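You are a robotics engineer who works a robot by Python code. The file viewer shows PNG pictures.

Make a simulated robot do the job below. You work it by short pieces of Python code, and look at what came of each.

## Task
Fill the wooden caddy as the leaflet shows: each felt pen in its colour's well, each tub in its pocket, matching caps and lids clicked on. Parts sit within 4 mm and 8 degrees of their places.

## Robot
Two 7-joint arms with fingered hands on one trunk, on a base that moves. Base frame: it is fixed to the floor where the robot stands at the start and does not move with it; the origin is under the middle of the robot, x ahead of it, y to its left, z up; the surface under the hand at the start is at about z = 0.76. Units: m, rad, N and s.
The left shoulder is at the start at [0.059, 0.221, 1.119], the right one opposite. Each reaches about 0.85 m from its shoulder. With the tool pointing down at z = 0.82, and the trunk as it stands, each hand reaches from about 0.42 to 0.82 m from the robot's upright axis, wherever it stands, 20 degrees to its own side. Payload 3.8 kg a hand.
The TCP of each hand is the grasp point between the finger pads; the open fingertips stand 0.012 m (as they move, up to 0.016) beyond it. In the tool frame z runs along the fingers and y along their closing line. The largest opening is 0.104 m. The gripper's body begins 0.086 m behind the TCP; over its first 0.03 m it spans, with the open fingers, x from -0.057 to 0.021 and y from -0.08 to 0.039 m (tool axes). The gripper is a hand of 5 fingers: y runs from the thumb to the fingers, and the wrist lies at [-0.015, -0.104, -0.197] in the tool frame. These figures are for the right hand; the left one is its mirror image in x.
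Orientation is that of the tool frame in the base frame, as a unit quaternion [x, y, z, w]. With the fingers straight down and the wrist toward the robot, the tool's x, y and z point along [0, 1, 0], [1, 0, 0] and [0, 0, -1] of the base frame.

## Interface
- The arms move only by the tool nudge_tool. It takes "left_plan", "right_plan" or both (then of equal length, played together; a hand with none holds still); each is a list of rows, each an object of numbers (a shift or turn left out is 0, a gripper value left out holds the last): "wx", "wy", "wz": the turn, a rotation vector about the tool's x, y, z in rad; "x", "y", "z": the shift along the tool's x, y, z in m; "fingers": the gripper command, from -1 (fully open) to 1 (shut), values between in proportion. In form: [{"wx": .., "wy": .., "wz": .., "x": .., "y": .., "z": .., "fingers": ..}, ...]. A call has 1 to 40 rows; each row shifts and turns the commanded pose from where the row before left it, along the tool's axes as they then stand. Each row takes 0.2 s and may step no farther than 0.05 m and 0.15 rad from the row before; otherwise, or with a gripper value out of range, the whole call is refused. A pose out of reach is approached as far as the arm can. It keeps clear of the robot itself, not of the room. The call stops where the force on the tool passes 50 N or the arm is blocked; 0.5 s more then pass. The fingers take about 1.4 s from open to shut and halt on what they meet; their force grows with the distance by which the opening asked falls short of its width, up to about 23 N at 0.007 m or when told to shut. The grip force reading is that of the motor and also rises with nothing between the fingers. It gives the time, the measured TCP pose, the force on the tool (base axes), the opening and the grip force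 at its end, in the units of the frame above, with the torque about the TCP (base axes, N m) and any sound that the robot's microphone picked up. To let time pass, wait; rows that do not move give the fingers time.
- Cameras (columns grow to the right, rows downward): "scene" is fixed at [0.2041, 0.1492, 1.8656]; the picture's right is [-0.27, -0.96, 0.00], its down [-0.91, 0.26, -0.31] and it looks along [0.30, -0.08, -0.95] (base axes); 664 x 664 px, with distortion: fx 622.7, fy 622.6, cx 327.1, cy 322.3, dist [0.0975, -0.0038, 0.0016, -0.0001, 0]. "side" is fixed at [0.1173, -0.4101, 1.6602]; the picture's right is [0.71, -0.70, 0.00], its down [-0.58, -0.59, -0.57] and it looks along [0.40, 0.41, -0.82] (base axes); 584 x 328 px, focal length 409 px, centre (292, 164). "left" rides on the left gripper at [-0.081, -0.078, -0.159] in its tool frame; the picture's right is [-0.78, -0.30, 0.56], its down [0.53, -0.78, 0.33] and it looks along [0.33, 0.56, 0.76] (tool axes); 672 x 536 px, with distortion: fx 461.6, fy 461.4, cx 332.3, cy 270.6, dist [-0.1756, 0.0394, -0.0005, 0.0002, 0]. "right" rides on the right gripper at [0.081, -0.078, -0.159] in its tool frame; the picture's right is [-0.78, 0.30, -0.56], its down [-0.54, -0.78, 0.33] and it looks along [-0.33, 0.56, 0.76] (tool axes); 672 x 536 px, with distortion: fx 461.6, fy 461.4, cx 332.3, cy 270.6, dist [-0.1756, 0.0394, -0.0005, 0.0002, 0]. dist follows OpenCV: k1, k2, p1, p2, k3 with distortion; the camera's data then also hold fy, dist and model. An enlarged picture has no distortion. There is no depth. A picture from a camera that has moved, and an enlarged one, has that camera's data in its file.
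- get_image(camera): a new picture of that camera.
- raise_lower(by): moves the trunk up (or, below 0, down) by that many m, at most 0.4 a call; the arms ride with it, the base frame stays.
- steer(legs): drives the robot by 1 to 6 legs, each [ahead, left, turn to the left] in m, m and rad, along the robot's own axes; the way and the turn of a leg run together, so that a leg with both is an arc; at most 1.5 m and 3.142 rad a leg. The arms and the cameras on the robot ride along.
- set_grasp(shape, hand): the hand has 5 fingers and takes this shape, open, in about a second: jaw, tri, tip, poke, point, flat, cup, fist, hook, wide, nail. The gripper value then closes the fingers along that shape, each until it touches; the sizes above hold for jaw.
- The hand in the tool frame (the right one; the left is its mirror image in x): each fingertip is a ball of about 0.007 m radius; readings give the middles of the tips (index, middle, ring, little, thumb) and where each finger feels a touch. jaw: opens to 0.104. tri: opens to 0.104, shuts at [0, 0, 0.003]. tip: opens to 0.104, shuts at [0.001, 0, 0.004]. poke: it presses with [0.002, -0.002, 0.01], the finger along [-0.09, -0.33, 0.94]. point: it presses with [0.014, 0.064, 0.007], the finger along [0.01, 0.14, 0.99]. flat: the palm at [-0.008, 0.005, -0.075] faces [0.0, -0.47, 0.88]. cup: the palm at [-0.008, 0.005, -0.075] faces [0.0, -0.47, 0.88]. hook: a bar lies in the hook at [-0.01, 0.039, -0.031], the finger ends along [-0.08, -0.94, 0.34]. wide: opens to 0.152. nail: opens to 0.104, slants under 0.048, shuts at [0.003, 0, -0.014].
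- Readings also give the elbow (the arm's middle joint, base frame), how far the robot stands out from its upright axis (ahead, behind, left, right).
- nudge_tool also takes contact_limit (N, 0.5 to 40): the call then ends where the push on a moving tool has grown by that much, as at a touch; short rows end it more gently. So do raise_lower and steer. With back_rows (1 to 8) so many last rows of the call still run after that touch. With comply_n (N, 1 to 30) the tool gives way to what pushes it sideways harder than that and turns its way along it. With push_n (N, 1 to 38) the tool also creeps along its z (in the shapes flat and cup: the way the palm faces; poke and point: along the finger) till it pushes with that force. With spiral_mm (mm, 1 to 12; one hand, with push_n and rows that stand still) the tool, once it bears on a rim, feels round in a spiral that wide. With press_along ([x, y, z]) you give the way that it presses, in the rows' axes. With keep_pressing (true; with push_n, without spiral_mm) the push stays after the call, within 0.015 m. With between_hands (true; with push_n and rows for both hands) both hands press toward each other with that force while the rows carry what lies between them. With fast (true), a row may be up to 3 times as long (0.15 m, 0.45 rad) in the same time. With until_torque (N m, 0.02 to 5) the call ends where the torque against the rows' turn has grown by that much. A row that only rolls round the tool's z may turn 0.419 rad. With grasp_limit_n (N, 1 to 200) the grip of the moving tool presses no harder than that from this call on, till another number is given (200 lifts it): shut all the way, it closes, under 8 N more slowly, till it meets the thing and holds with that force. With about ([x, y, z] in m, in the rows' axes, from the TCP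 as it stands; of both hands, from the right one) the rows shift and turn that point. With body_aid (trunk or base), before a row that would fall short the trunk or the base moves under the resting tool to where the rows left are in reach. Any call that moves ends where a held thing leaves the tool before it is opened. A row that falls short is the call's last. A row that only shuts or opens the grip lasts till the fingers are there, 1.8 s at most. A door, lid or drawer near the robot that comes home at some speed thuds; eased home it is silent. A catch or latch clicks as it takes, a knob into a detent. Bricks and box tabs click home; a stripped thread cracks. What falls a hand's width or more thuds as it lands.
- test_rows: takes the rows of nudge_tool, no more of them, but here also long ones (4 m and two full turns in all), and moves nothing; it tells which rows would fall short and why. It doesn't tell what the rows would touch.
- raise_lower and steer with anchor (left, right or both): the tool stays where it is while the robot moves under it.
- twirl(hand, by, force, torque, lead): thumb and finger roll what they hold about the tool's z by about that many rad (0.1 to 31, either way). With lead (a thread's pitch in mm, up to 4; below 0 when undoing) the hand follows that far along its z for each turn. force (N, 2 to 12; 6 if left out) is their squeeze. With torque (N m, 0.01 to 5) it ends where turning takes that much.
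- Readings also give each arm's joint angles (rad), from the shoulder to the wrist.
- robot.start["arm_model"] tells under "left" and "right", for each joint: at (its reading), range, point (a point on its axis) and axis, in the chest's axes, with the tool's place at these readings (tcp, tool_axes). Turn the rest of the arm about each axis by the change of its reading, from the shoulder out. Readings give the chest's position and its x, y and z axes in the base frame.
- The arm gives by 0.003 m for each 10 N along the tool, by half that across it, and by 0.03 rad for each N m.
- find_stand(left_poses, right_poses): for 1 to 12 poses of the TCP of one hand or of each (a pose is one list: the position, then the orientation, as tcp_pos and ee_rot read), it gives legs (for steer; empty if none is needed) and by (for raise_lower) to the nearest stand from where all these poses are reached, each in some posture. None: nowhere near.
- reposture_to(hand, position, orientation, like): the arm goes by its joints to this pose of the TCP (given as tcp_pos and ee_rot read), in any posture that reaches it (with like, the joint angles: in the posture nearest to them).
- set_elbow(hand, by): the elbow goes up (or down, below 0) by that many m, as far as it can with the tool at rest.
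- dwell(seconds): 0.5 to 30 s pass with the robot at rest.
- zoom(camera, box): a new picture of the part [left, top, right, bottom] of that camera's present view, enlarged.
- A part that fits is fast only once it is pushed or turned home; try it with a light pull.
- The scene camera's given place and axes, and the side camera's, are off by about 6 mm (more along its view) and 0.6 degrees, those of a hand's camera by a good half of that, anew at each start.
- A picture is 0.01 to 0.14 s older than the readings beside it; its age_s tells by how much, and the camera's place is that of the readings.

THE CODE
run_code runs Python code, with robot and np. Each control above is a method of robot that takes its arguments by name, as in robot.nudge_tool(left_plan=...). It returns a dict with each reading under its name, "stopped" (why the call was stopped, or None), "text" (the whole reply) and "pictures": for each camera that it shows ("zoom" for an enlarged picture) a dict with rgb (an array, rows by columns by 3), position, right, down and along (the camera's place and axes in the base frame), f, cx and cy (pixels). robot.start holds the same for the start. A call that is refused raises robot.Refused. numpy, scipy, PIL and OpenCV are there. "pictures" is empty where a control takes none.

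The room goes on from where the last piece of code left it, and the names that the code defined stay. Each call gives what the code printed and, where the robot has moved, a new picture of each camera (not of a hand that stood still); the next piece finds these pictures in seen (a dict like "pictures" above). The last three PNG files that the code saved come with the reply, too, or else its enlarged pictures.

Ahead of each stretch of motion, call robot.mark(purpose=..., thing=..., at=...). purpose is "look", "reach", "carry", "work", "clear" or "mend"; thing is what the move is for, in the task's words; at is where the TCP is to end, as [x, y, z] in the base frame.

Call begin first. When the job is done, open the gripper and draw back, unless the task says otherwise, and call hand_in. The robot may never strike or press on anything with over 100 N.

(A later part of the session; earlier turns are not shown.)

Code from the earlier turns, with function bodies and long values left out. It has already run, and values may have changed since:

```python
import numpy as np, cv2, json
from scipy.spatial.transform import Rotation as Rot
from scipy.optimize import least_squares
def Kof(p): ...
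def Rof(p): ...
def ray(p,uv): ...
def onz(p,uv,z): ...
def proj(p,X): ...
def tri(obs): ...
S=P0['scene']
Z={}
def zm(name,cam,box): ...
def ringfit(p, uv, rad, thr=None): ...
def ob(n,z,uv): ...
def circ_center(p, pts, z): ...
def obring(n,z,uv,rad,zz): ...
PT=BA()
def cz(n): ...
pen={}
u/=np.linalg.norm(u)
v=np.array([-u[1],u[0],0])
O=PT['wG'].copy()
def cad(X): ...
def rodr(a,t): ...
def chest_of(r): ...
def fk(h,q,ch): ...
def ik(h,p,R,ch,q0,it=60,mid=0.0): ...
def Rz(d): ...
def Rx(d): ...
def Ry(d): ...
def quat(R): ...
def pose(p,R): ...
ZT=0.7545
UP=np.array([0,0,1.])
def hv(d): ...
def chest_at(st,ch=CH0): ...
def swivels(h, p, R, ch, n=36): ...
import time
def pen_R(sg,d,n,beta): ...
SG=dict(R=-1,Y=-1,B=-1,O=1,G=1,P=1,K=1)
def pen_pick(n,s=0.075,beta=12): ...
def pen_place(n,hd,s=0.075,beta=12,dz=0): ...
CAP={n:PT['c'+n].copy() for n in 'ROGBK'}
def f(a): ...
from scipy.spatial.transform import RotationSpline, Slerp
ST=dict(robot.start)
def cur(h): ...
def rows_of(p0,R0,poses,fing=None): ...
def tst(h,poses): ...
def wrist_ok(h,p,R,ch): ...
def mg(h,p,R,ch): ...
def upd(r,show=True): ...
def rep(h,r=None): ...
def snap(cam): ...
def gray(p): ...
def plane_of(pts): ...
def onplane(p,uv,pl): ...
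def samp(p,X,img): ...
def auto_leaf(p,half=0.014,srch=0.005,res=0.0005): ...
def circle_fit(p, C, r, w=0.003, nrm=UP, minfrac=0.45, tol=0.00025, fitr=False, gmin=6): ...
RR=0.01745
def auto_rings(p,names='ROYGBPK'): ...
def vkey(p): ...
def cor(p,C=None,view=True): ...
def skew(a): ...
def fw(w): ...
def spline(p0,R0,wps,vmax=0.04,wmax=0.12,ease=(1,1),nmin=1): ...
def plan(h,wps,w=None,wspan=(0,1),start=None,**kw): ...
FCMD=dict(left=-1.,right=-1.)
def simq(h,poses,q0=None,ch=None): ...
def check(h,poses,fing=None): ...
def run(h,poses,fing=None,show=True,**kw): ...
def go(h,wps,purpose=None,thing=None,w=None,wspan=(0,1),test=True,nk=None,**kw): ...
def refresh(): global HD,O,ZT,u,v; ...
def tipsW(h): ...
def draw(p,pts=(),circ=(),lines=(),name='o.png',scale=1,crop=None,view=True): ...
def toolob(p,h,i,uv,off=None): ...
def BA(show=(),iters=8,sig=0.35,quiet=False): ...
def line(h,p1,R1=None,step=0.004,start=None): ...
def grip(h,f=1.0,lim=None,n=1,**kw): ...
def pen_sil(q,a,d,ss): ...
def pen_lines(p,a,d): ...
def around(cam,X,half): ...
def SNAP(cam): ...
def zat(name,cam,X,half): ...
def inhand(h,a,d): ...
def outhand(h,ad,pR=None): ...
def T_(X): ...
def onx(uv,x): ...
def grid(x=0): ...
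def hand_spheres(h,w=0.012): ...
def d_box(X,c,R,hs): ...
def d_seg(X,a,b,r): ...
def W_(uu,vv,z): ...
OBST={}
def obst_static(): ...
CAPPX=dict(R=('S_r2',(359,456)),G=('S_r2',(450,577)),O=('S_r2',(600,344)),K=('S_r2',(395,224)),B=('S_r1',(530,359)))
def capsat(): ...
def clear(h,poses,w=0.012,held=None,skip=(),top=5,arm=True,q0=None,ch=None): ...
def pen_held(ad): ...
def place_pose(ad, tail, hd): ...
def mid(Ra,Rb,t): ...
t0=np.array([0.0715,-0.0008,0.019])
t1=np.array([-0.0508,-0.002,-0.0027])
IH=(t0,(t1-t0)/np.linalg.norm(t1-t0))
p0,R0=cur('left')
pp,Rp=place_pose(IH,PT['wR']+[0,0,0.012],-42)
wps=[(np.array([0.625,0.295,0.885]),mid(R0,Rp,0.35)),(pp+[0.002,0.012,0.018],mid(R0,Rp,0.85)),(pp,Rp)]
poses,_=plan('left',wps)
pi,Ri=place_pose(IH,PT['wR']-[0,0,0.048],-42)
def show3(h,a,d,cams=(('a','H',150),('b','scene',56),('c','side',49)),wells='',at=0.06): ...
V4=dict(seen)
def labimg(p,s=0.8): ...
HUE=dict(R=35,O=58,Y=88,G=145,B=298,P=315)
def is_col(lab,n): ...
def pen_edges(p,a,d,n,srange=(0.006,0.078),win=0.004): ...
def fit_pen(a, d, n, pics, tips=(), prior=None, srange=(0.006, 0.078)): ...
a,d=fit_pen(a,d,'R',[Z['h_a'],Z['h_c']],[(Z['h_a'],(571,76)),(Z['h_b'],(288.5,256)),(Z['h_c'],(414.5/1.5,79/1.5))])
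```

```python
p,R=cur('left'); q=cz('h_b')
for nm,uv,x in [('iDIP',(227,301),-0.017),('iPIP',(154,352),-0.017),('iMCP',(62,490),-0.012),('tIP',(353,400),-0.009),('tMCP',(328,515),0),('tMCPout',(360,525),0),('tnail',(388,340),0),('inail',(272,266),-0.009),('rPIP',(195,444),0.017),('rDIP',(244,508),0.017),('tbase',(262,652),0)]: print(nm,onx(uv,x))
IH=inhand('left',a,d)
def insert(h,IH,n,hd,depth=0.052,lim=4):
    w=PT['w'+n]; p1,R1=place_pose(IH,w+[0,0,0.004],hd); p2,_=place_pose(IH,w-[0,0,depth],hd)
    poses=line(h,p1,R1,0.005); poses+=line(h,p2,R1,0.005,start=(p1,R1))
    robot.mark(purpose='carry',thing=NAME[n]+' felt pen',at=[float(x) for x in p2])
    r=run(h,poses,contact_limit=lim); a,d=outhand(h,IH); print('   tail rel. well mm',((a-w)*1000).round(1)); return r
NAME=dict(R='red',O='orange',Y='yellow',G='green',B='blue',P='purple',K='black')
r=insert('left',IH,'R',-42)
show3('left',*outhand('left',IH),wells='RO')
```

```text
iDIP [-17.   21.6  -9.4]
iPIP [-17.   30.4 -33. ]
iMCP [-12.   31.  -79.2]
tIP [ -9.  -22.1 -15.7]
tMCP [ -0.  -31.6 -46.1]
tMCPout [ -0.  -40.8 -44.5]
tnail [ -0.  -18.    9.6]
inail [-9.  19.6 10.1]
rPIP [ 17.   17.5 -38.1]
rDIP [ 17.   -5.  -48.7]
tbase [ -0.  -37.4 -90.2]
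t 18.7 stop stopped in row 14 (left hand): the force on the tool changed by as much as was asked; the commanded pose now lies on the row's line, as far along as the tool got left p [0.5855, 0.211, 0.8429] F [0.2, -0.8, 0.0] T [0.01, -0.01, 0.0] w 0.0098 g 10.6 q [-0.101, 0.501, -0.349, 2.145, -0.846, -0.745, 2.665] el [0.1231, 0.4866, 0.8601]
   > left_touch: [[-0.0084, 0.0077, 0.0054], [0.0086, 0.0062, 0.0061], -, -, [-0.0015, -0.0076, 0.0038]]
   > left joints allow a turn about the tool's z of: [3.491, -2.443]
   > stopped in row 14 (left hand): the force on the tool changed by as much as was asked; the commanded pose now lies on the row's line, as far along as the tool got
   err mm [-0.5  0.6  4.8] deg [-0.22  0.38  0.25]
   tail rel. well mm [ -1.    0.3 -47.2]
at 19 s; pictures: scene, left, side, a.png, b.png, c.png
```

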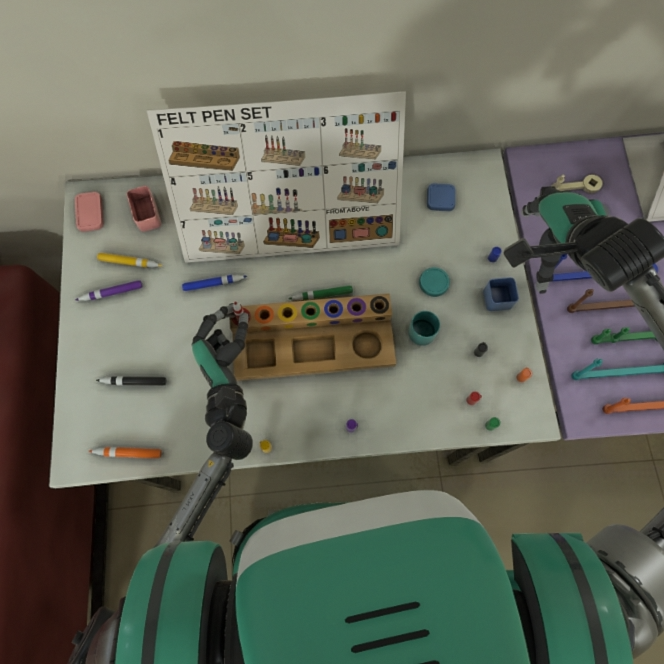

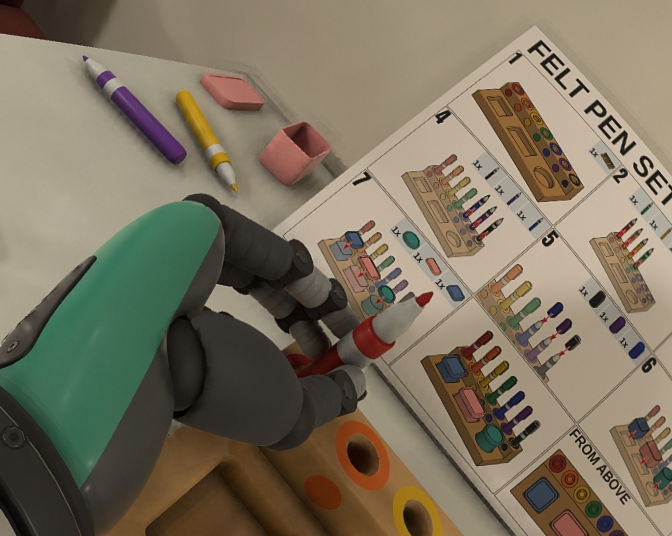

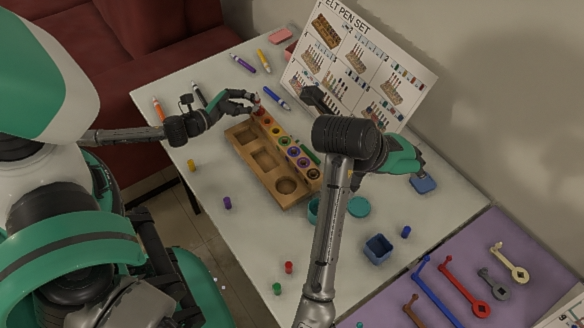

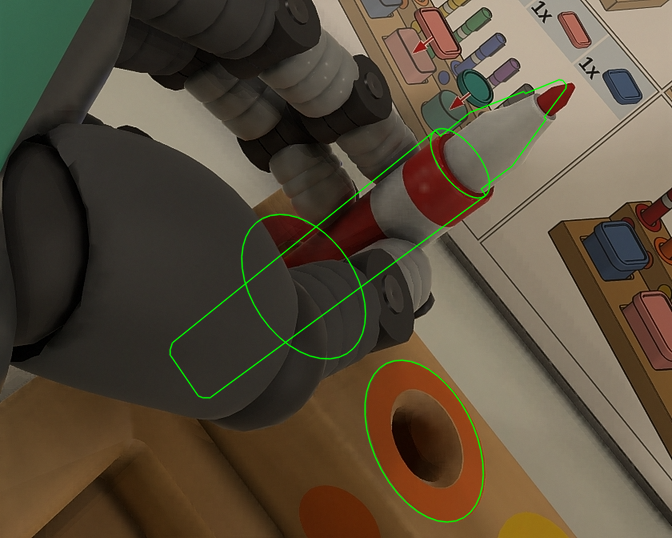

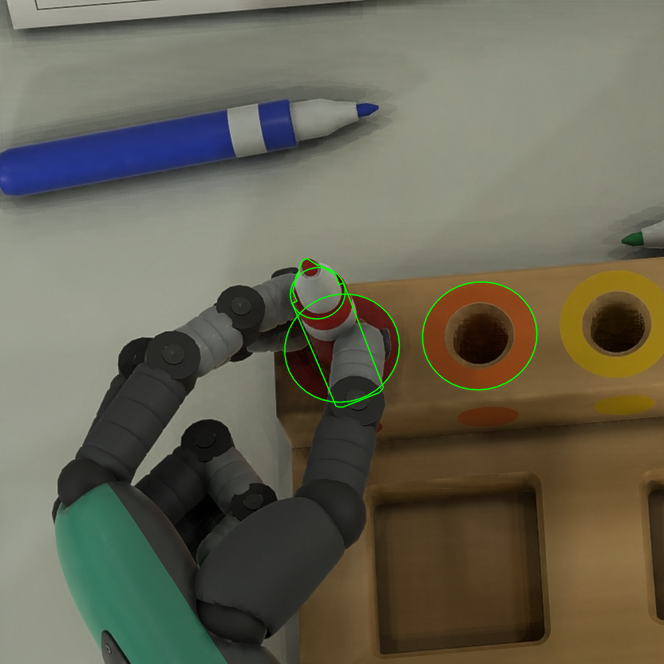

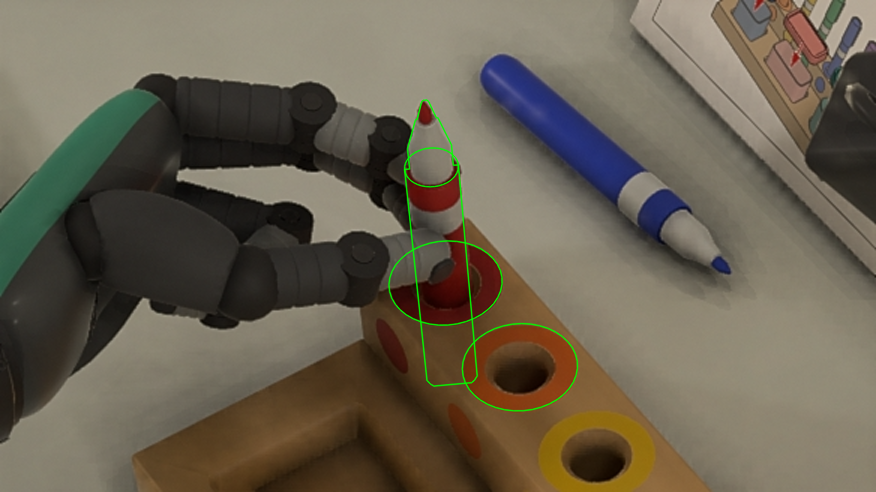

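```python
def hand_spheres(h,w=0.012):
    e=max(0,(w-0.011)/2); S_=[]
    def cap(a,b,ra,rb,tag,n=4):
        for t in np.linspace(0,1,n): S_.append((np.array(a)*(1-t)+np.array(b)*t,ra*(1-t)+rb*t,tag))
    for x in (-0.009,0.009):
        cap((x,0.0125+e,0.0065),(x,0.0216+e*0.85,-0.009),.0075,.0078,'fing',3); cap((x,0.0216+e*0.85,-0.009),(x,0.0304+e*0.5,-0.033),.0078,.0088,'fing'); cap((x,0.0304+e*0.5,-0.033),(x,0.031,-0.079),.0088,.010,'fing',5)
    cap((0,-0.013-e,0.006),(0,-0.022-e*0.75,-0.016),.008,.0088,'thumb',3); cap((0,-0.022-e*0.75,-0.016),(0,-0.031-e*0.4,-0.046),.0088,.011,'thumb'); cap((0,-0.029-e*0.4,-0.052),(0,-0.022,-0.09),.0135,.017,'thumb')
    for x,z in ((0.027,-0.036),(0.044,-0.048)):
        cap((x,0.028,-0.08),(x,0.018,z),.01,.009,'curl'); cap((x,0.018,z),(x,-0.005,z-0.011),.009,.008,'curl',3)
    for x in (-0.005,0.018,0.04): cap((x,0.02,-0.09),(x*0.6+0.006,-0.03,-0.125),.017,.026,'palm')
    cap((0.015,-0.055,-0.135),(0.015,-0.1044,-0.197),.034,.04,'flange',3)
    S_.append((np.array([0.015,-0.1044,-0.197]),0.05,'wrist'))
    S_.append((np.array([-0.085,-0.085,-0.168]),0.025,'cam')); cap((-0.085,-0.085,-0.168),(-0.01,-0.07,-0.155),.012,.012,'camarm')
    C=np.array([s[0] for s in S_]); 
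    if h=='right': C[:,0]*=-1
    return C,np.array([s[1] for s in S_]),[s[2] for s in S_]
WD=0.047
def stood(n,cap=False):
    b=PT['w'+n]-[0,0,WD]; OBST['pen'+n]=('seg',b+[0,0,0.04],b+[0,0,0.128 if cap else 0.117],0.009 if cap else 0.008)
def laid():
    for n in 'YPKGBO':
        if 'pen'+n in OBST and abs(OBST['pen'+n][2][2]-OBST['pen'+n][1][2])<0.01: OBST['pen'+n]=('seg',pen[n][0]+(pen[n][1]-pen[n][0])*0.06,pen[n][1]-(pen[n][1]-pen[n][0])*0.08,0.008)
for k in seen: seen[k]['cam']=k
V5=dict(seen); print(auto_leaf(V5['left']),auto_rings(V5['left'],'OY')); ob('tP',V5['left'],(83.5,57)); ob('tY',V5['left'],(238,192.5))
BA(show=['wR','wK','tY'],quiet=True); refresh(); obst_static(); laid(); capsat(); stood('R')
CAP['Y']=onz(cz('S_capYP'),(103,359),PT['cK'][2]); CAP['P']=onz(cz('S_capYP'),(544,254),PT['cK'][2])
def pen_pick(n,s=0.076,beta=10,h=None):
    a,b=pen[n]; d=(b-a); d[2]=0; d/=np.linalg.norm(d); R=pen_R(SG[n],d,-UP,beta); c=a+d*s; c[2]=ZT+0.008
    return c-R[:,2]*0.0065,R
def back_from(h):
    p,R=cur(h); hh=R[:,2].copy(); hh[2]=0; hh/=np.linalg.norm(hh); return p,R,hh
p0,R0,hh=back_from('left'); pk,Rk=pen_pick('Y'); print(pk)
wps=[(p0-hh*0.032+[0,0,0.012],R0),(np.array([0.60,0.30,0.89]),mid(R0,Rk,0.35)),(np.array([0.735,0.385,0.86]),mid(R0,Rk,0.85)),(pk+[0,0,0.035],Rk),(pk,Rk)]
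poses,_=plan('left',wps); check('left',poses); clear('left',poses,w=0.03,top=8)
```

```text
25 [('O', [0.4, -0.2], np.float64(17.46), 72), ('Y', [0.5, -0.7], np.float64(17.68), 42)]
left [ 2.1 -1.3 -5.9] [ 0.16 -0.11  0.17] +- [0.7 0.8 1.6]
right [-0.3 -0.1 -4. ] [-0.2  -0.18  0.25] +- [1.4 1.6 1.6]
n 265 median mm 0.11 bad [('tG', 'side', 1.6), ('lB', 'right', 1.6), ('tP', 'scene', 1.2), ('tY', 'left', 1.5)] tool []
view corr max mm 0.8
wR [0.5908 0.2063 0.8174] [1.6 0.9 1.2]
wK [ 0.5495 -0.0422  0.8174] [1.6 0.9 1.2]
tY [0.7487 0.3328 0.7684] [1.9 1.1 1.2]
table z 0.7603 well top 0.8174 HD -9.43
[0.7679 0.377  0.7747]
20 rows; every row is in reach | model: err 0.0021 margin 0.00 min elbow z 0.864 min wrist z 0.873 q end [-1.05  2.57  0.27  1.17 -0.74  0.17  3.  ]
   clear mm: ['table-fing -1 @19', 'table-thumb 0 @19', 'penY-thumb 7 @19', 'penY-fing 7 @19', 'penR-fing 8 @0', 'penP-thumb 9 @19', 'penR-thumb 11 @0', 'block-fing 13 @0']
at 19 s; pictures: scene, side
```

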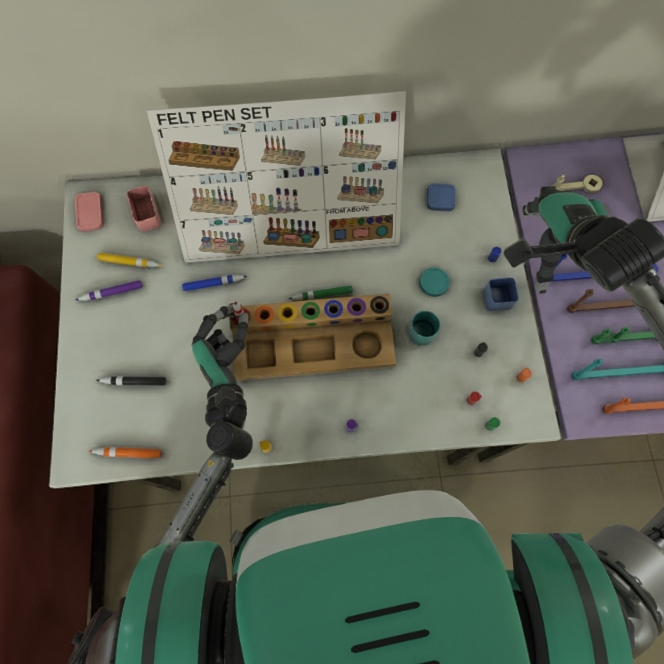

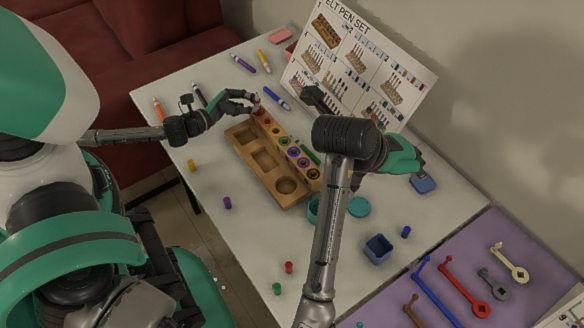

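```python
def qs(h,poses,every=2,**k):
    for i,a in enumerate(simq(h,poses,**k)):
        if i%every==0 or i==len(poses)-1: print('    ',i,a[0].round(2),'el',a[3][3].round(2),'e %.4f'%a[1])
wps=[(p0-hh*0.032+[0,0,0.015],R0),(np.array([0.575,0.29,0.89]),mid(R0,Rk,0.55)),(np.array([0.70,0.375,0.865]),mid(R0,Rk,0.95)),(pk+[0,0,0.035],Rk),(pk,Rk)]
poses,_=plan('left',wps); check('left',poses); clear('left',poses,w=0.03,top=8); qs('left',poses)
```

```text
22 rows; every row is in reach | model: err 0.0001 margin 0.00 min elbow z 0.864 min wrist z 0.874 q end [-1.15  2.39  0.61  1.18  1.73 -0.32  0.25]
   clear mm: ['table-fing -1 @21', 'table-thumb 0 @21', 'penY-thumb 7 @21', 'penY-fing 7 @21', 'penR-fing 8 @0', 'penP-thumb 9 @21', 'penR-thumb 10 @0', 'block-fing 14 @0']
     0 [-0.14  0.53 -0.33  2.19 -0.83 -0.75  2.66] el [0.12 0.49 0.86] e 0.0000
     2 [-0.25  0.74 -0.2   2.33 -0.64 -0.76  2.58] el [0.12 0.55 0.9 ] e 0.0000
     4 [-0.26  1.   -0.12  2.37 -0.41 -0.76  2.45] el [0.15 0.59 0.96] e 0.0000
     6 [-0.29  1.25 -0.03  2.39 -0.19 -0.75  2.34] el [0.19 0.62 1.02] e 0.0000
     8 [-0.43  1.46  0.18  2.38  0.04 -0.71  2.18] el [0.21 0.63 1.08] e 0.0000
     10 [-0.54  1.5   0.39  2.34  0.37 -0.71  1.77] el [0.22 0.63 1.09] e 0.0000
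     12 [-0.55  1.58  0.48  2.23  0.68 -0.7   1.38] el [0.23 0.63 1.11] e 0.0000
     14 [-0.54  1.76  0.47  2.05  0.94 -0.64  1.06] el [0.26 0.61 1.15] e 0.0000
     16 [-0.63  2.04  0.45  1.78  1.26 -0.51  0.73] el [0.31 0.57 1.2 ] e 0.0000
     18 [-0.92  2.29  0.55  1.39  1.63 -0.42  0.36] el [0.37 0.51 1.19] e 0.0000
     20 [-1.13  2.38  0.62  1.19  1.73 -0.34  0.25] el [0.4  0.48 1.15] e 0.0000
     21 [-1.15  2.39  0.61  1.18  1.73 -0.32  0.25] el [0.4  0.48 1.15] e 0.0000
at 19 s; pictures: scene, side
```

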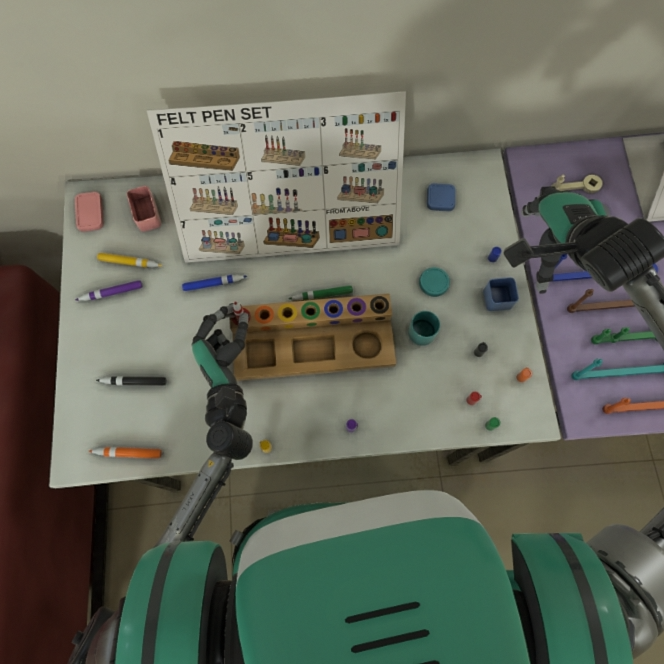

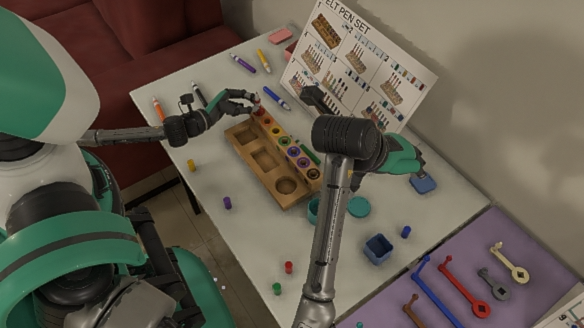

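```python
def simq(h,poses,q0=None,ch=None,sub=1):
    q=np.array(ST[h+'_joint angles'] if q0 is None else q0); ch=ch or chest_of(ST); out=[]
    for p,R in poses:
        q,e,m,pts=ik(h,p,R,ch,q,it=8); out.append((q.copy(),e,m,pts))
    return out
def min_clear(h,poses,sq,w,held,skip,need):
    C,r,tags=hand_spheres(h,w)
    if held is not None: C=np.r_[C,held[0]]; r=np.r_[r,held[1]]
    t=np.linspace(0.12,0.85,6)[:,None]; X=[];rr=[]
    for (p,R),a in zip(poses,sq):
        pts=a[3]; X.append(np.r_[p+C@R.T,pts[5]*(1-t)+pts[3]*t,pts[3][None]]); rr.append(np.r_[r,[0.03]*6,0.08])
    n=len(rr[0]); X=np.concatenate(X); rr=np.concatenate(rr); d=np.full(len(X),1.0)
    for k,o in OBST.items():
        if k not in skip: d=np.minimum(d,(d_box if o[0]=='box' else d_seg)(X,*o[1:])-rr)
    return d.reshape(-1,n).min(1)
def optpath(h,pre,post,w=0.012,held=None,skip=(),init=None,nv=1,q3=None,start=None,q0=None,need=0.03,iters=14,pop=14,seed=0,ch=None,verbose=True,extra=None):
    s0=start or cur(h); A=pre[-1] if pre else s0; B=post[0]; rg=np.random.RandomState(seed)
    base=init or [((A[0]*(1-t)+B[0]*t)+[0,0,0.03],mid(A[1],B[1],t)) for t in np.linspace(0,1,nv+2)[1:-1]]
    def mk(x): return list(pre)+[(b[0]+x[6*i:6*i+3]*0.04,Rot.from_rotvec(x[6*i+3:6*i+6]*0.2).as_matrix()@b[1]) for i,b in enumerate(base)]+list(post)
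    def cost(x,det=False):
        wps=mk(x); poses,ph=spline(*s0,wps); sq=simq(h,poses,q0,ch); Q=np.array([a[0] for a in sq])
        P=np.array([s0[0]]+[p for p,R in poses]); Rs=Rot.from_matrix([s0[1]]+[R for p,R in poses])
        Ln=np.linalg.norm(np.diff(P,axis=0),axis=1).sum()/0.04+(Rs[:-1].inv()*Rs[1:]).magnitude().sum()/0.12
        m=np.array([a[2] for a in sq]); e=np.array([a[1] for a in sq])
        c=Ln+60*np.sum(np.maximum(0,0.22-m)**2)+3000*e.sum()+15*np.sum(np.maximum(0,0.5-np.abs(Q[:,5]))**2)+1.0*np.linalg.norm(np.diff(Q,axis=0),axis=1).sum()
        if q3 is not None: c+=12*(Q[-1,2]-q3)**2
        d=min_clear(h,poses,sq,w,held,skip,need); i0=len(pre); i1=len(wps)-len(post)+1
        nd=np.interp(ph,[i0-0.001,i0+0.5,i1-0.5,i1+0.001],[0,1,1,0]); d0=d[np.argmin(np.abs(ph-i0))]; d1=d[np.argmin(np.abs(ph-i1))]
        req=np.where(ph<(i0+i1)/2,min(d0,need),min(d1,need))*(1-nd)+need*nd; on=(ph>=i0)&(ph<=i1)
        c+=np.sum((np.maximum(0,req-d)*on/0.006)**2)
        if extra: c+=extra(sq,poses)
        return c
    n=6*len(base); mu=np.zeros(n); sg=np.ones(n)*0.7; best=(cost(mu),mu.copy())
    for it in range(iters):
        Xs=mu+sg*rg.randn(pop,n); Xs[0]=best[1]; cs=np.array([cost(x) for x in Xs]); o=np.argsort(cs)[:max(3,pop//4)]
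        if cs[o[0]]<best[0]: best=(cs[o[0]],Xs[o[0]].copy())
        sg=0.7*sg+0.3*np.sqrt(((Xs[o]-mu)**2).mean(0))*1.1; mu=Xs[o].mean(0)
    wps=mk(best[1])
    if verbose: print('   cost %.1f'%best[0],'via',[w_[0].round(3).tolist() for w_ in wps[len(pre):len(wps)-len(post)]])
    return wps
t=time.time()
wps=optpath('left',[(p0-hh*0.032+[0,0,0.015],R0)],[(pk+[0,0,0.04],Rk),(pk,Rk)],w=0.03,q3=-0.7,nv=2,iters=25); print(time.time()-t)
poses,_=plan('left',wps); check('left',poses); clear('left',poses,w=0.03,top=8); qs('left',poses)
```

```text
cost 30.4 via [[0.589, 0.28, 0.863], [0.667, 0.326, 0.828]]
7.222463846206665
21 rows; every row is in reach | model: err 0.0001 margin 0.20 min elbow z 0.864 min wrist z 0.874 q end [ 1.03  0.83 -0.83  1.18  0.91 -0.9   0.  ]
   clear mm: ['table-fing -1 @20', 'table-thumb 0 @20', 'penY-thumb 7 @20', 'penY-fing 7 @20', 'penR-fing 8 @0', 'penP-thumb 9 @20', 'penR-thumb 10 @0', 'block-fing 14 @0']
     0 [-0.13  0.53 -0.33  2.19 -0.83 -0.75  2.66] el [0.12 0.49 0.86] e 0.0000
     2 [-0.24  0.71 -0.22  2.29 -0.7  -0.74  2.6 ] el [0.12 0.54 0.9 ] e 0.0000
     4 [-0.22  0.92 -0.19  2.31 -0.53 -0.75  2.45] el [0.15 0.58 0.94] e 0.0000
     6 [-0.16  1.13 -0.2   2.31 -0.35 -0.75  2.31] el [0.18 0.61 0.98] e 0.0000
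     8 [-0.03  1.32 -0.26  2.29 -0.12 -0.74  2.13] el [0.21 0.62 1.03] e 0.0000
     10 [ 0.2   1.38 -0.41  2.21  0.2  -0.69  1.76] el [0.23 0.62 1.05] e 0.0000
     12 [ 0.45  1.32 -0.55  2.09  0.53 -0.72  1.26] el [0.25 0.61 1.04] e 0.0000
     14 [ 0.66  1.21 -0.66  1.92  0.77 -0.84  0.8 ] el [0.27 0.59 1.02] e 0.0000
     16 [ 0.88  1.04 -0.74  1.62  0.88 -0.96  0.37] el [0.31 0.56 1.01] e 0.0000
     18 [ 1.07  0.86 -0.81  1.23  0.92 -0.97  0.01] el [0.35 0.51 1.  ] e 0.0000
     20 [ 1.03  0.83 -0.83  1.18  0.91 -0.9   0.  ] el [0.35 0.5  0.99] e 0.0000
at 19 s; pictures: scene, side
```

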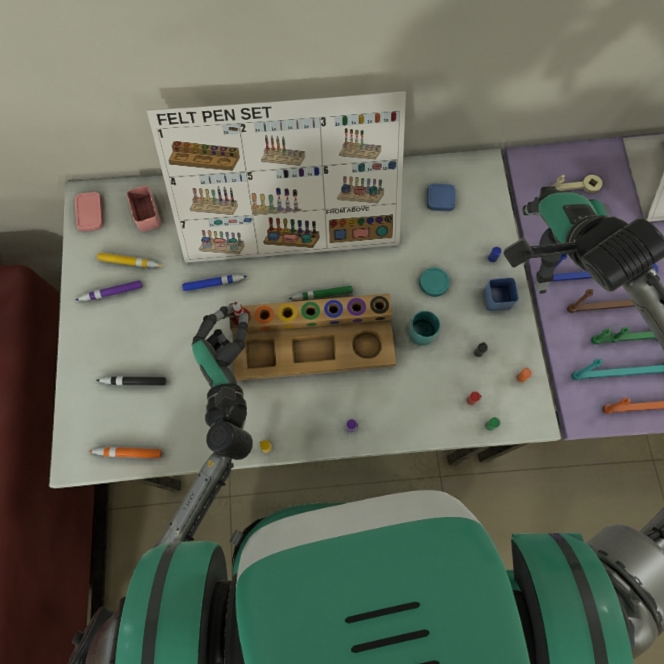

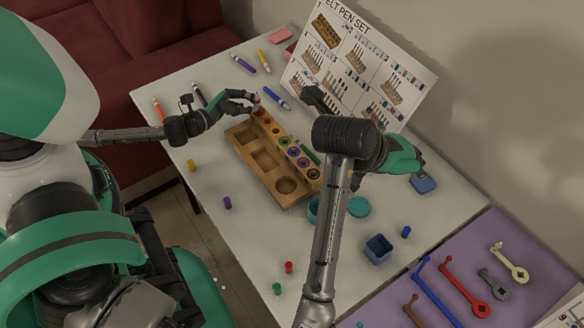

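```python
def release(h,w,thing,at=None):
    robot.mark(purpose='clear',thing=thing,at=[round(float(x),4) for x in (cur(h)[0] if at is None else at)])
    r=upd(robot.nudge_tool(**{h+'_plan':[dict(fingers=fw(w))]})); FCMD[h]=fw(w); print('   opened',r[h+'_width'],r.get(h+'_touch'),r['stopped'])
release('left',0.03,'red felt pen')
wps[-1]=(pk+[0,0,0.02],Rk); wps[-2]=(pk+[0,0,0.042],Rk)
r=go('left',wps,'reach','yellow felt pen',test=False)
a,b=pen['Y']; show3('left',a,(b-a)/0.125,cams=(('a','H',150),))
z=zat('chk','side',PT['wR']+[0,0,0.03],49); draw(z,lines=pen_lines(z,PT['wR']-[0,0,WD],UP),name='c.png',scale=1.5)
```

```text
opened 0.0293 None None
t 25.0 stop None left p [0.7687, 0.3778, 0.7951] F [-0.1, 0.9, -0.6] T [0.01, 0.02, 0.02] w 0.0295 g 0.1 q [1.023, 0.846, -0.777, 1.229, 0.897, -0.951, 0.0] el [0.3504, 0.51, 0.9968]
   > left joints allow a turn about the tool's z of: [0.873, -1.92]
   err mm [0.8 0.8 0.4] deg [ 0.05 -0.27 -0.1 ]
at 25 s; pictures: scene, left, side, a.png, c.png
```

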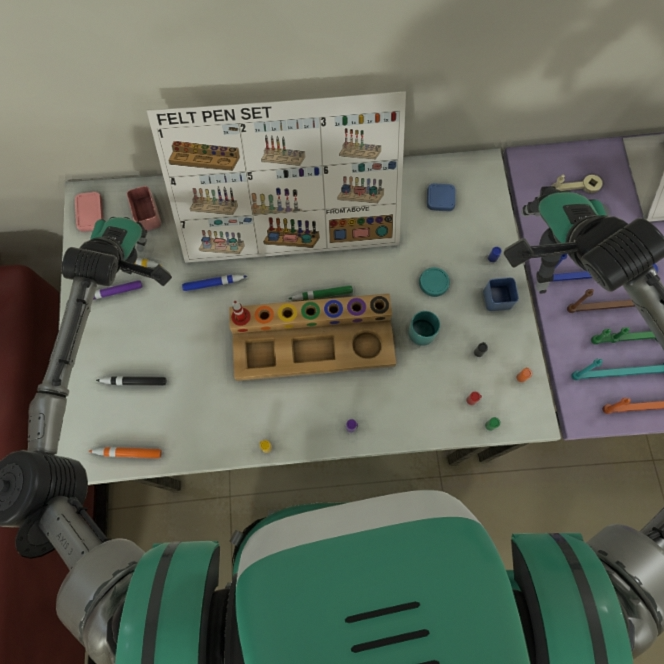

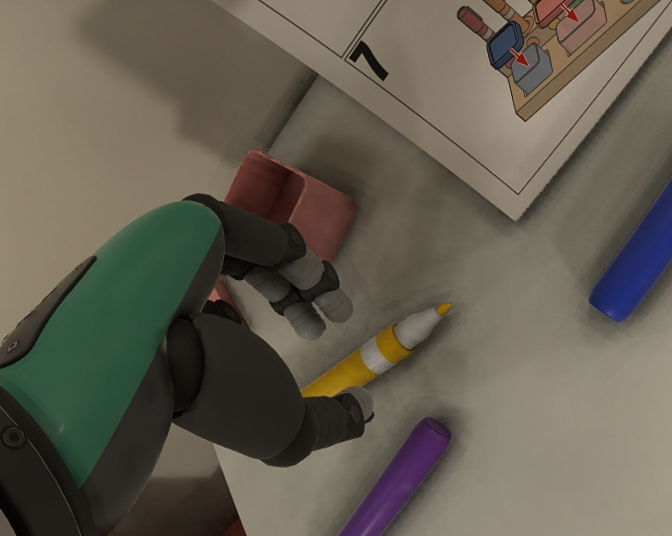

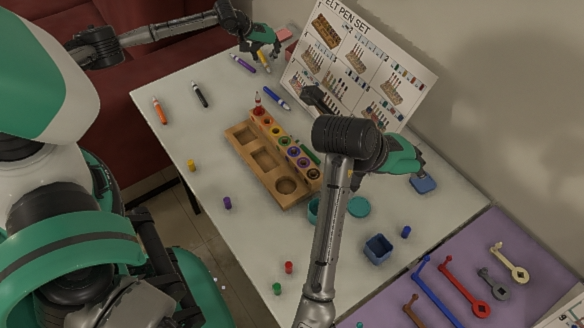

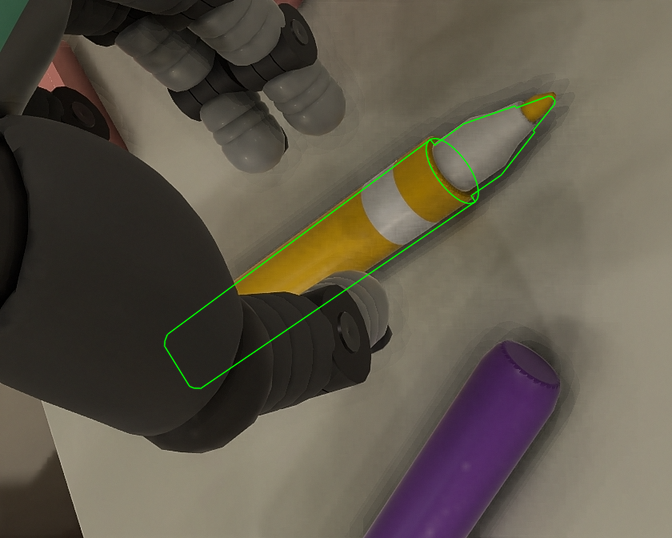

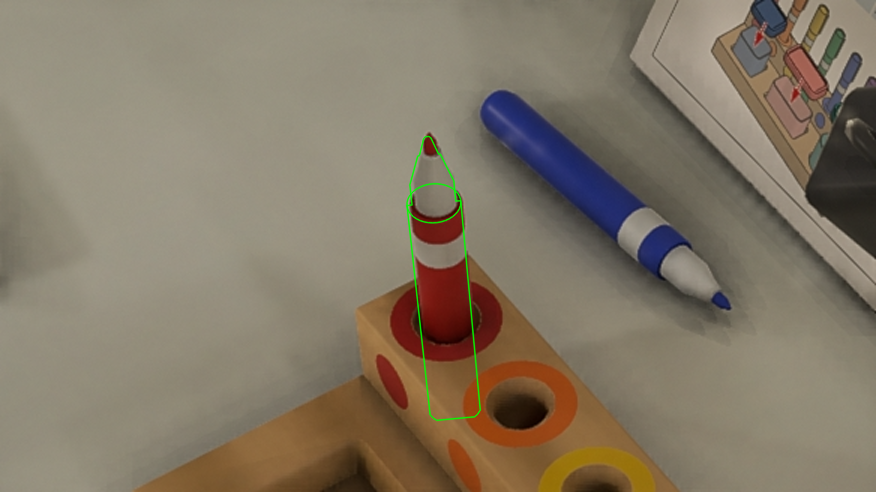

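```python
def pick_pen(h,n,pk,Rk,lim=10):
    go(h,[(pk,Rk)],'reach',NAME[n]+' felt pen',test=False,vmax=0.02)
    a,b=pen[n]; d=(b-a)/np.linalg.norm(b-a); ih=inhand(h,a,d)
    r=grip(h,1.0,lim=lim); ok=0.008<r[h+'_width']<0.017
    # closing centres the pen between the tips
    t0=ih[0].copy(); d=ih[1].copy(); t0[1]=-0.0005; d[1]=0; d/=np.linalg.norm(d)
    return ok,(t0,d)
def carry_pen(h,n,IH,hd,q3=None,hover=0.012,lift=0.03,run_=True,nv=2,iters=25,pre=None):
    p0,R0=cur(h); pp,Rp=place_pose(IH,PT['w'+n]+[0,0,hover],hd); OBST.pop('pen'+n,None)
    pi,_=place_pose(IH,PT['w'+n]-[0,0,WD],hd)
    wps=optpath(h,pre or [(p0+[0,0,lift],R0)],[(pp+[0,0,0.012],Rp),(pp,Rp),(pi,Rp)],held=pen_held(IH),q3=q3,nv=nv,iters=iters)
    poses,_=plan(h,wps); ok=check(h,poses); clear(h,poses[3:],top=6); qs(h,poses,4)
    wps=wps[:-1]; poses,_=plan(h,wps); c=clear(h,poses[3:],held=pen_held(IH),top=3)
    if run_ and ok and c>0.005:
        go(h,wps,'carry',NAME[n]+' felt pen',test=False); show3(h,*outhand(h,IH),wells=n)
    return wps
ok,IH=pick_pen('left','Y',pk,Rk); print(ok,IH)
if ok: wps=carry_pen('left','Y',IH,-32)
```

```text
t 26.6 stop None left p [0.7657, 0.3763, 0.7781] F [-0.1, -0.9, -0.1] T [0.01, 0.0, -0.01] w 0.0295 g 0.1 q [0.998, 0.833, -0.78, 1.21, 0.883, -0.916, 0.003] el [0.35, 0.5035, 0.9907]
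   > left joints allow a turn about the tool's z of: [0.873, -1.745]
   err mm [-2.2 -0.7  3.4] deg [-0.05 -0.33 -0.1 ]
t 28.8 stop None left p [0.7672, 0.3758, 0.7786] F [1.3, 0.0, 2.9] T [0.02, 0.01, 0.0] w 0.0069 g 4.8 q [1.007, 0.827, -0.782, 1.197, 0.885, -0.925, -0.003] el [0.3505, 0.5059, 0.9895]
   > left_mean force: [-0.06, 0.02, 0.82]
   > left_touch: [[-0.0089, 0.0067, 0.0071], [0.0056, 0.0071, 0.0095], -, -, [-0.0007, -0.0072, 0.0067]]
   > right_mean force: [0.12, -0.19, -0.01]
   > left joints allow a turn about the tool's z of: [0.873, -1.745]
   tips [[-0.0095, 0.0118, 0.0033], [0.0081, 0.0102, 0.0042], [0.0249, -0.0065, -0.0605], [0.0373, -0.0064, -0.0662], [0.0002, -0.0123, 0.0027]]
False (array([ 0.0757, -0.0005,  0.0235]), array([-0.9845,  0.    , -0.1752]))
at 29 s; pictures: scene, left, side
```

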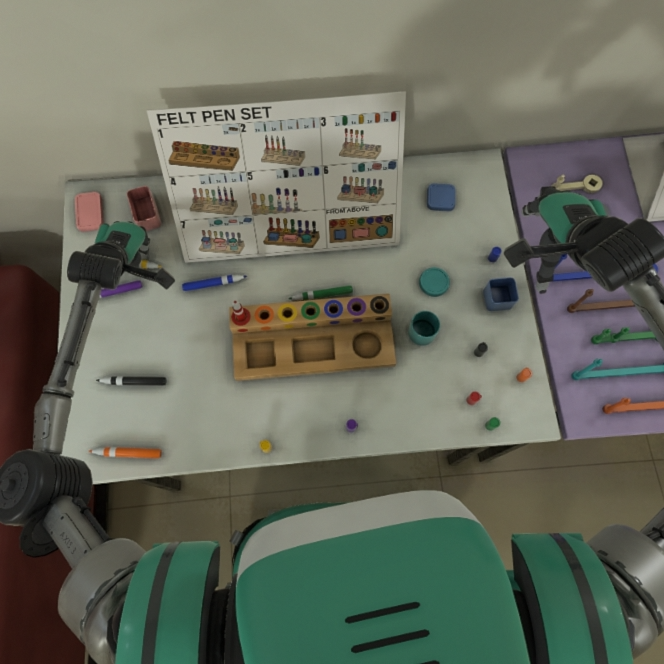

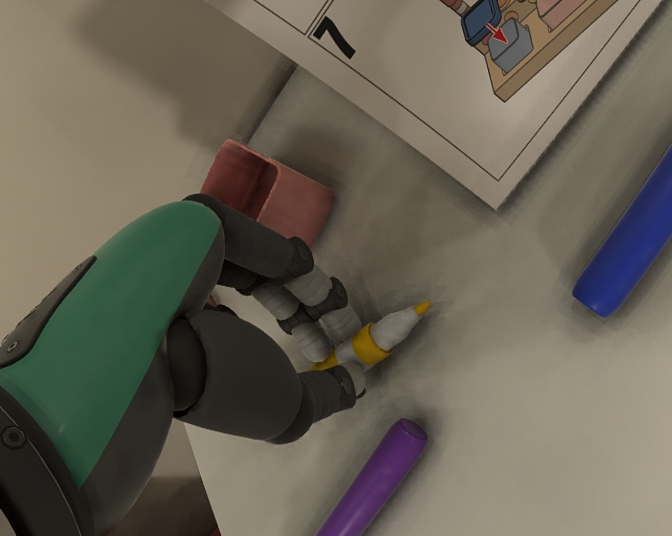

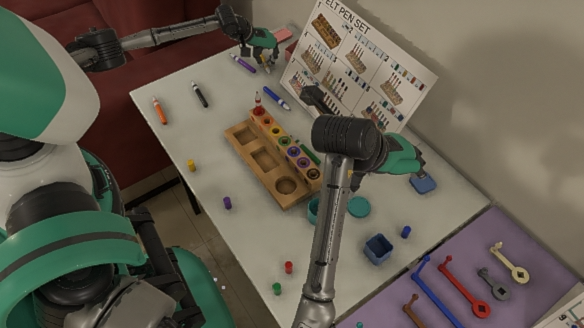

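```python
robot.mark(purpose='mend',thing='yellow felt pen',at=[float(x) for x in pk])
r=upd(robot.nudge_tool(left_plan=[dict(fingers=fw(0.026))])); FCMD['left']=fw(0.026); rep('left')
r=run('left',line('left',pk-[0,0,0.005],Rk,0.0015),contact_limit=2.5)
a,b=pen['Y']; show3('left',a,(b-a)/0.125,cams=(('a','H',150),))
```

```text
t 30.3 stop None left p [0.7658, 0.3761, 0.7775] F [-0.2, -0.7, 0.4] T [0.0, -0.02, -0.01] w 0.0264 g 0.0 q [1.005, 0.826, -0.782, 1.197, 0.885, -0.923, -0.003] el [0.3515, 0.5066, 0.9919]
   > left_mean force: [0.13, 0.01, 1.0]
   > right_mean force: [0.28, 0.07, 0.2]
   > left joints allow a turn about the tool's z of: [0.873, -1.745]
t 31.9 stop stopped in row 5 (left hand): the force on the tool changed by as much as was asked; the commanded pose now lies on the row's line, as far along as the tool got left p [0.7676, 0.3775, 0.7744] F [-0.1, 0.1, 1.0] T [0.0, -0.07, -0.02] w 0.0268 g 0.0 q [1.002, 0.82, -0.78, 1.183, 0.887, -0.909, -0.012] el [0.3501, 0.5006, 0.9894]
   > left_touch: [[-0.012, 0.0209, 0.0117], -, -, -, -]
   > left joints allow a turn about the tool's z of: [0.873, -1.745]
   > stopped in row 5 (left hand): the force on the tool changed by as much as was asked; the commanded pose now lies on the row's line, as far along as the tool got
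   err mm [-0.3  0.5  4.7] deg [-0.01 -0.17 -0.09]
at 32 s; pictures: scene, left, side, a.png
```

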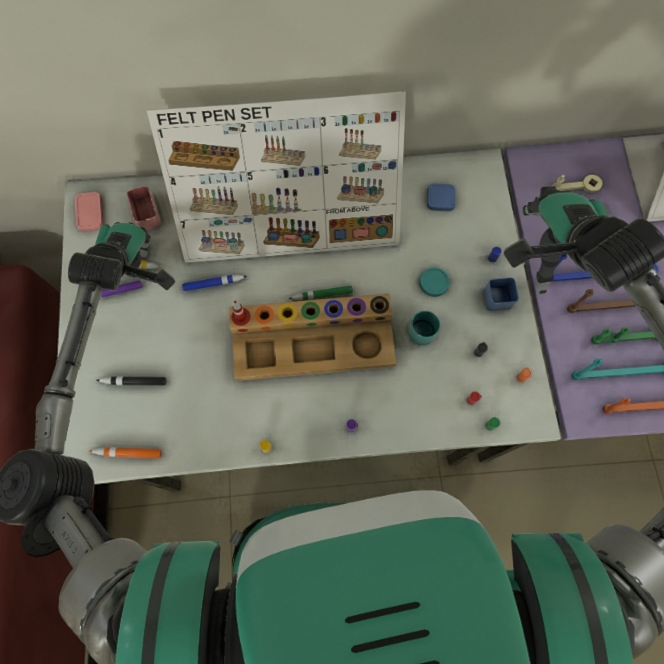

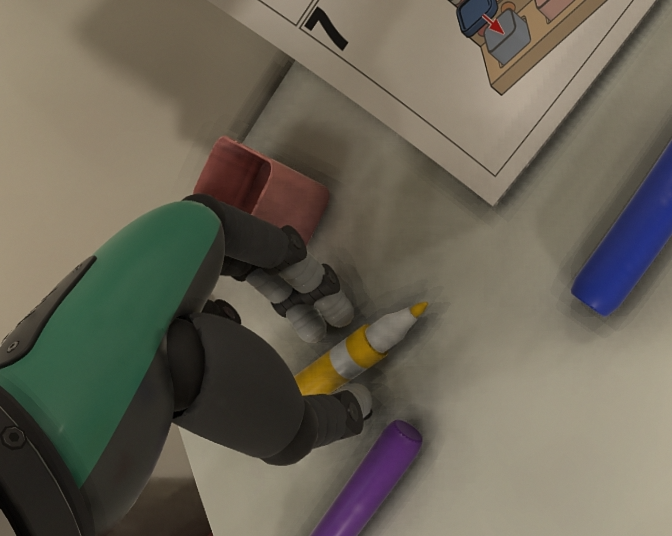

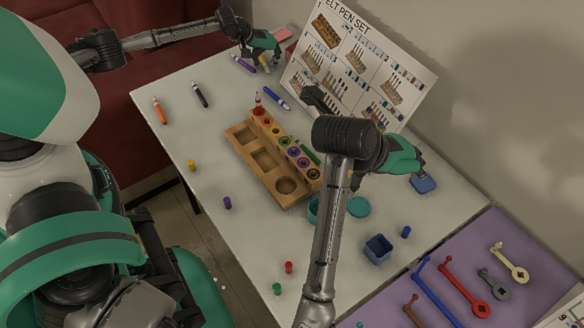

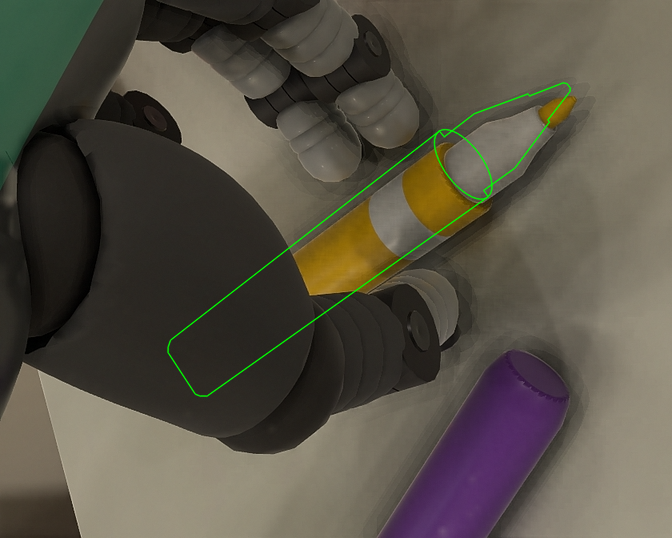

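```python
def close_on_pen(h,n,lim=10):
    a,b=pen[n]; d=(b-a)/np.linalg.norm(b-a); ih=inhand(h,a,d)
    r=grip(h,1.0,lim=lim); ok=0.0085<r[h+'_width']<0.017 and r[h+'_gripper_force']>lim*0.75
    t0=ih[0].copy(); d=ih[1].copy(); t0[1]=-0.0005; d[1]=0; d/=np.linalg.norm(d)
    return ok,(t0,d)
def touch_down(h,n,pk,Rk):
    robot.mark(purpose='reach',thing=NAME[n]+' felt pen',at=[float(x) for x in pk])
    ps=line(h,pk+[0,0,0.005],Rk,0.005); ps+=line(h,pk-[0,0,0.006],Rk,0.0018,start=ps[-1])
    return run(h,ps,contact_limit=2.5)
robot.mark(purpose='reach',thing='yellow felt pen',at=[float(x) for x in pk])
ok,IH=close_on_pen('left','Y'); print(ok,IH)
if ok: wps=carry_pen('left','Y',IH,-32)
```

```text
t 33.4 stop None left p [0.7671, 0.3773, 0.7752] F [-0.6, 0.1, 1.6] T [-0.03, 0.01, -0.02] w 0.0105 g 9.5 q [1.0, 0.822, -0.78, 1.189, 0.887, -0.913, -0.009] el [0.3501, 0.5006, 0.9894]
   > left_mean force: [0.24, -0.18, 1.78]
   > left_touch: [[-0.0091, 0.0081, 0.0057], [0.0085, 0.0065, 0.0055], -, -, [-0.0006, -0.0081, 0.0043]]
   > right_mean force: [-0.2, 0.08, -0.08]
   > left joints allow a turn about the tool's z of: [0.873, -1.745]
   tips [[-0.0083, 0.012, 0.0035], [0.0091, 0.0112, 0.0038], [0.026, -0.0073, -0.0602], [0.0353, -0.008, -0.0661], [-0.0007, -0.0139, 0.0033]]
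True (array([ 0.0746, -0.0005,  0.0195]), array([-0.9846,  0.    , -0.1746]))
   cost 34.1 via [[0.695, 0.25, 0.892], [0.65, 0.158, 0.955]]
23 rows; every row is in reach | model: err 0.0000 margin 0.23 min elbow z 0.836 min wrist z 0.867 q end [ 0.16  0.34 -0.72  1.99 -1.09 -1.16  2.77]
   clear mm: ['block-curl 9 @19', 'block-fing 12 @19', 'deck-curl 19 @19', 'block-thumb 21 @19', 'deck-palm 22 @19', 'penR-curl 29 @13']
     0 [ 1.02  0.83 -0.77  1.21  0.89 -0.94 -0.01] el [0.35 0.51 0.99] e 0.0000
     4 [ 0.94  0.92 -0.7   1.68  0.74 -1.08  0.55] el [0.33 0.53 1.  ] e 0.0000
     8 [ 0.8   0.85 -0.61  2.01  0.39 -1.16  1.19] el [0.32 0.52 0.97] e 0.0000
     12 [ 0.61  0.68 -0.57  2.16 -0.06 -1.2   1.68] el [0.3  0.49 0.92] e 0.0000
     16 [ 0.37  0.48 -0.61  2.23 -0.58 -1.23  2.15] el [0.24 0.45 0.86] e 0.0000
     20 [ 0.18  0.33 -0.71  2.08 -1.03 -1.2   2.67] el [0.18 0.42 0.84] e 0.0000
     22 [ 0.16  0.34 -0.72  1.99 -1.09 -1.16  2.77] el [0.17 0.42 0.84] e 0.0000
   clear mm: ['block-HELD 12 @17', 'penR-curl 29 @13', 'penR-fing 33 @17']
t 38.0 stop None left p [0.5747, 0.1263, 0.9051] F [0.0, 0.3, -0.3] T [0.03, -0.05, -0.02] w 0.0101 g 9.6 q [0.195, 0.305, -0.693, 2.126, -1.004, -1.225, 2.59] el [0.1824, 0.4083, 0.8345]
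   > left_touch: [[-0.0091, 0.007, 0.0045], [0.0092, 0.007, 0.0061], -, -, [0.0009, -0.0085, 0.0037]]
   > left joints allow a turn about the tool's z of: [6.283, -1.222]
   err mm [ 2.5 -0.9 -1.1] deg [-0.11  0.09  0.55]
at 38 s; pictures: scene, left, side, a.png, b.png, c.png
```

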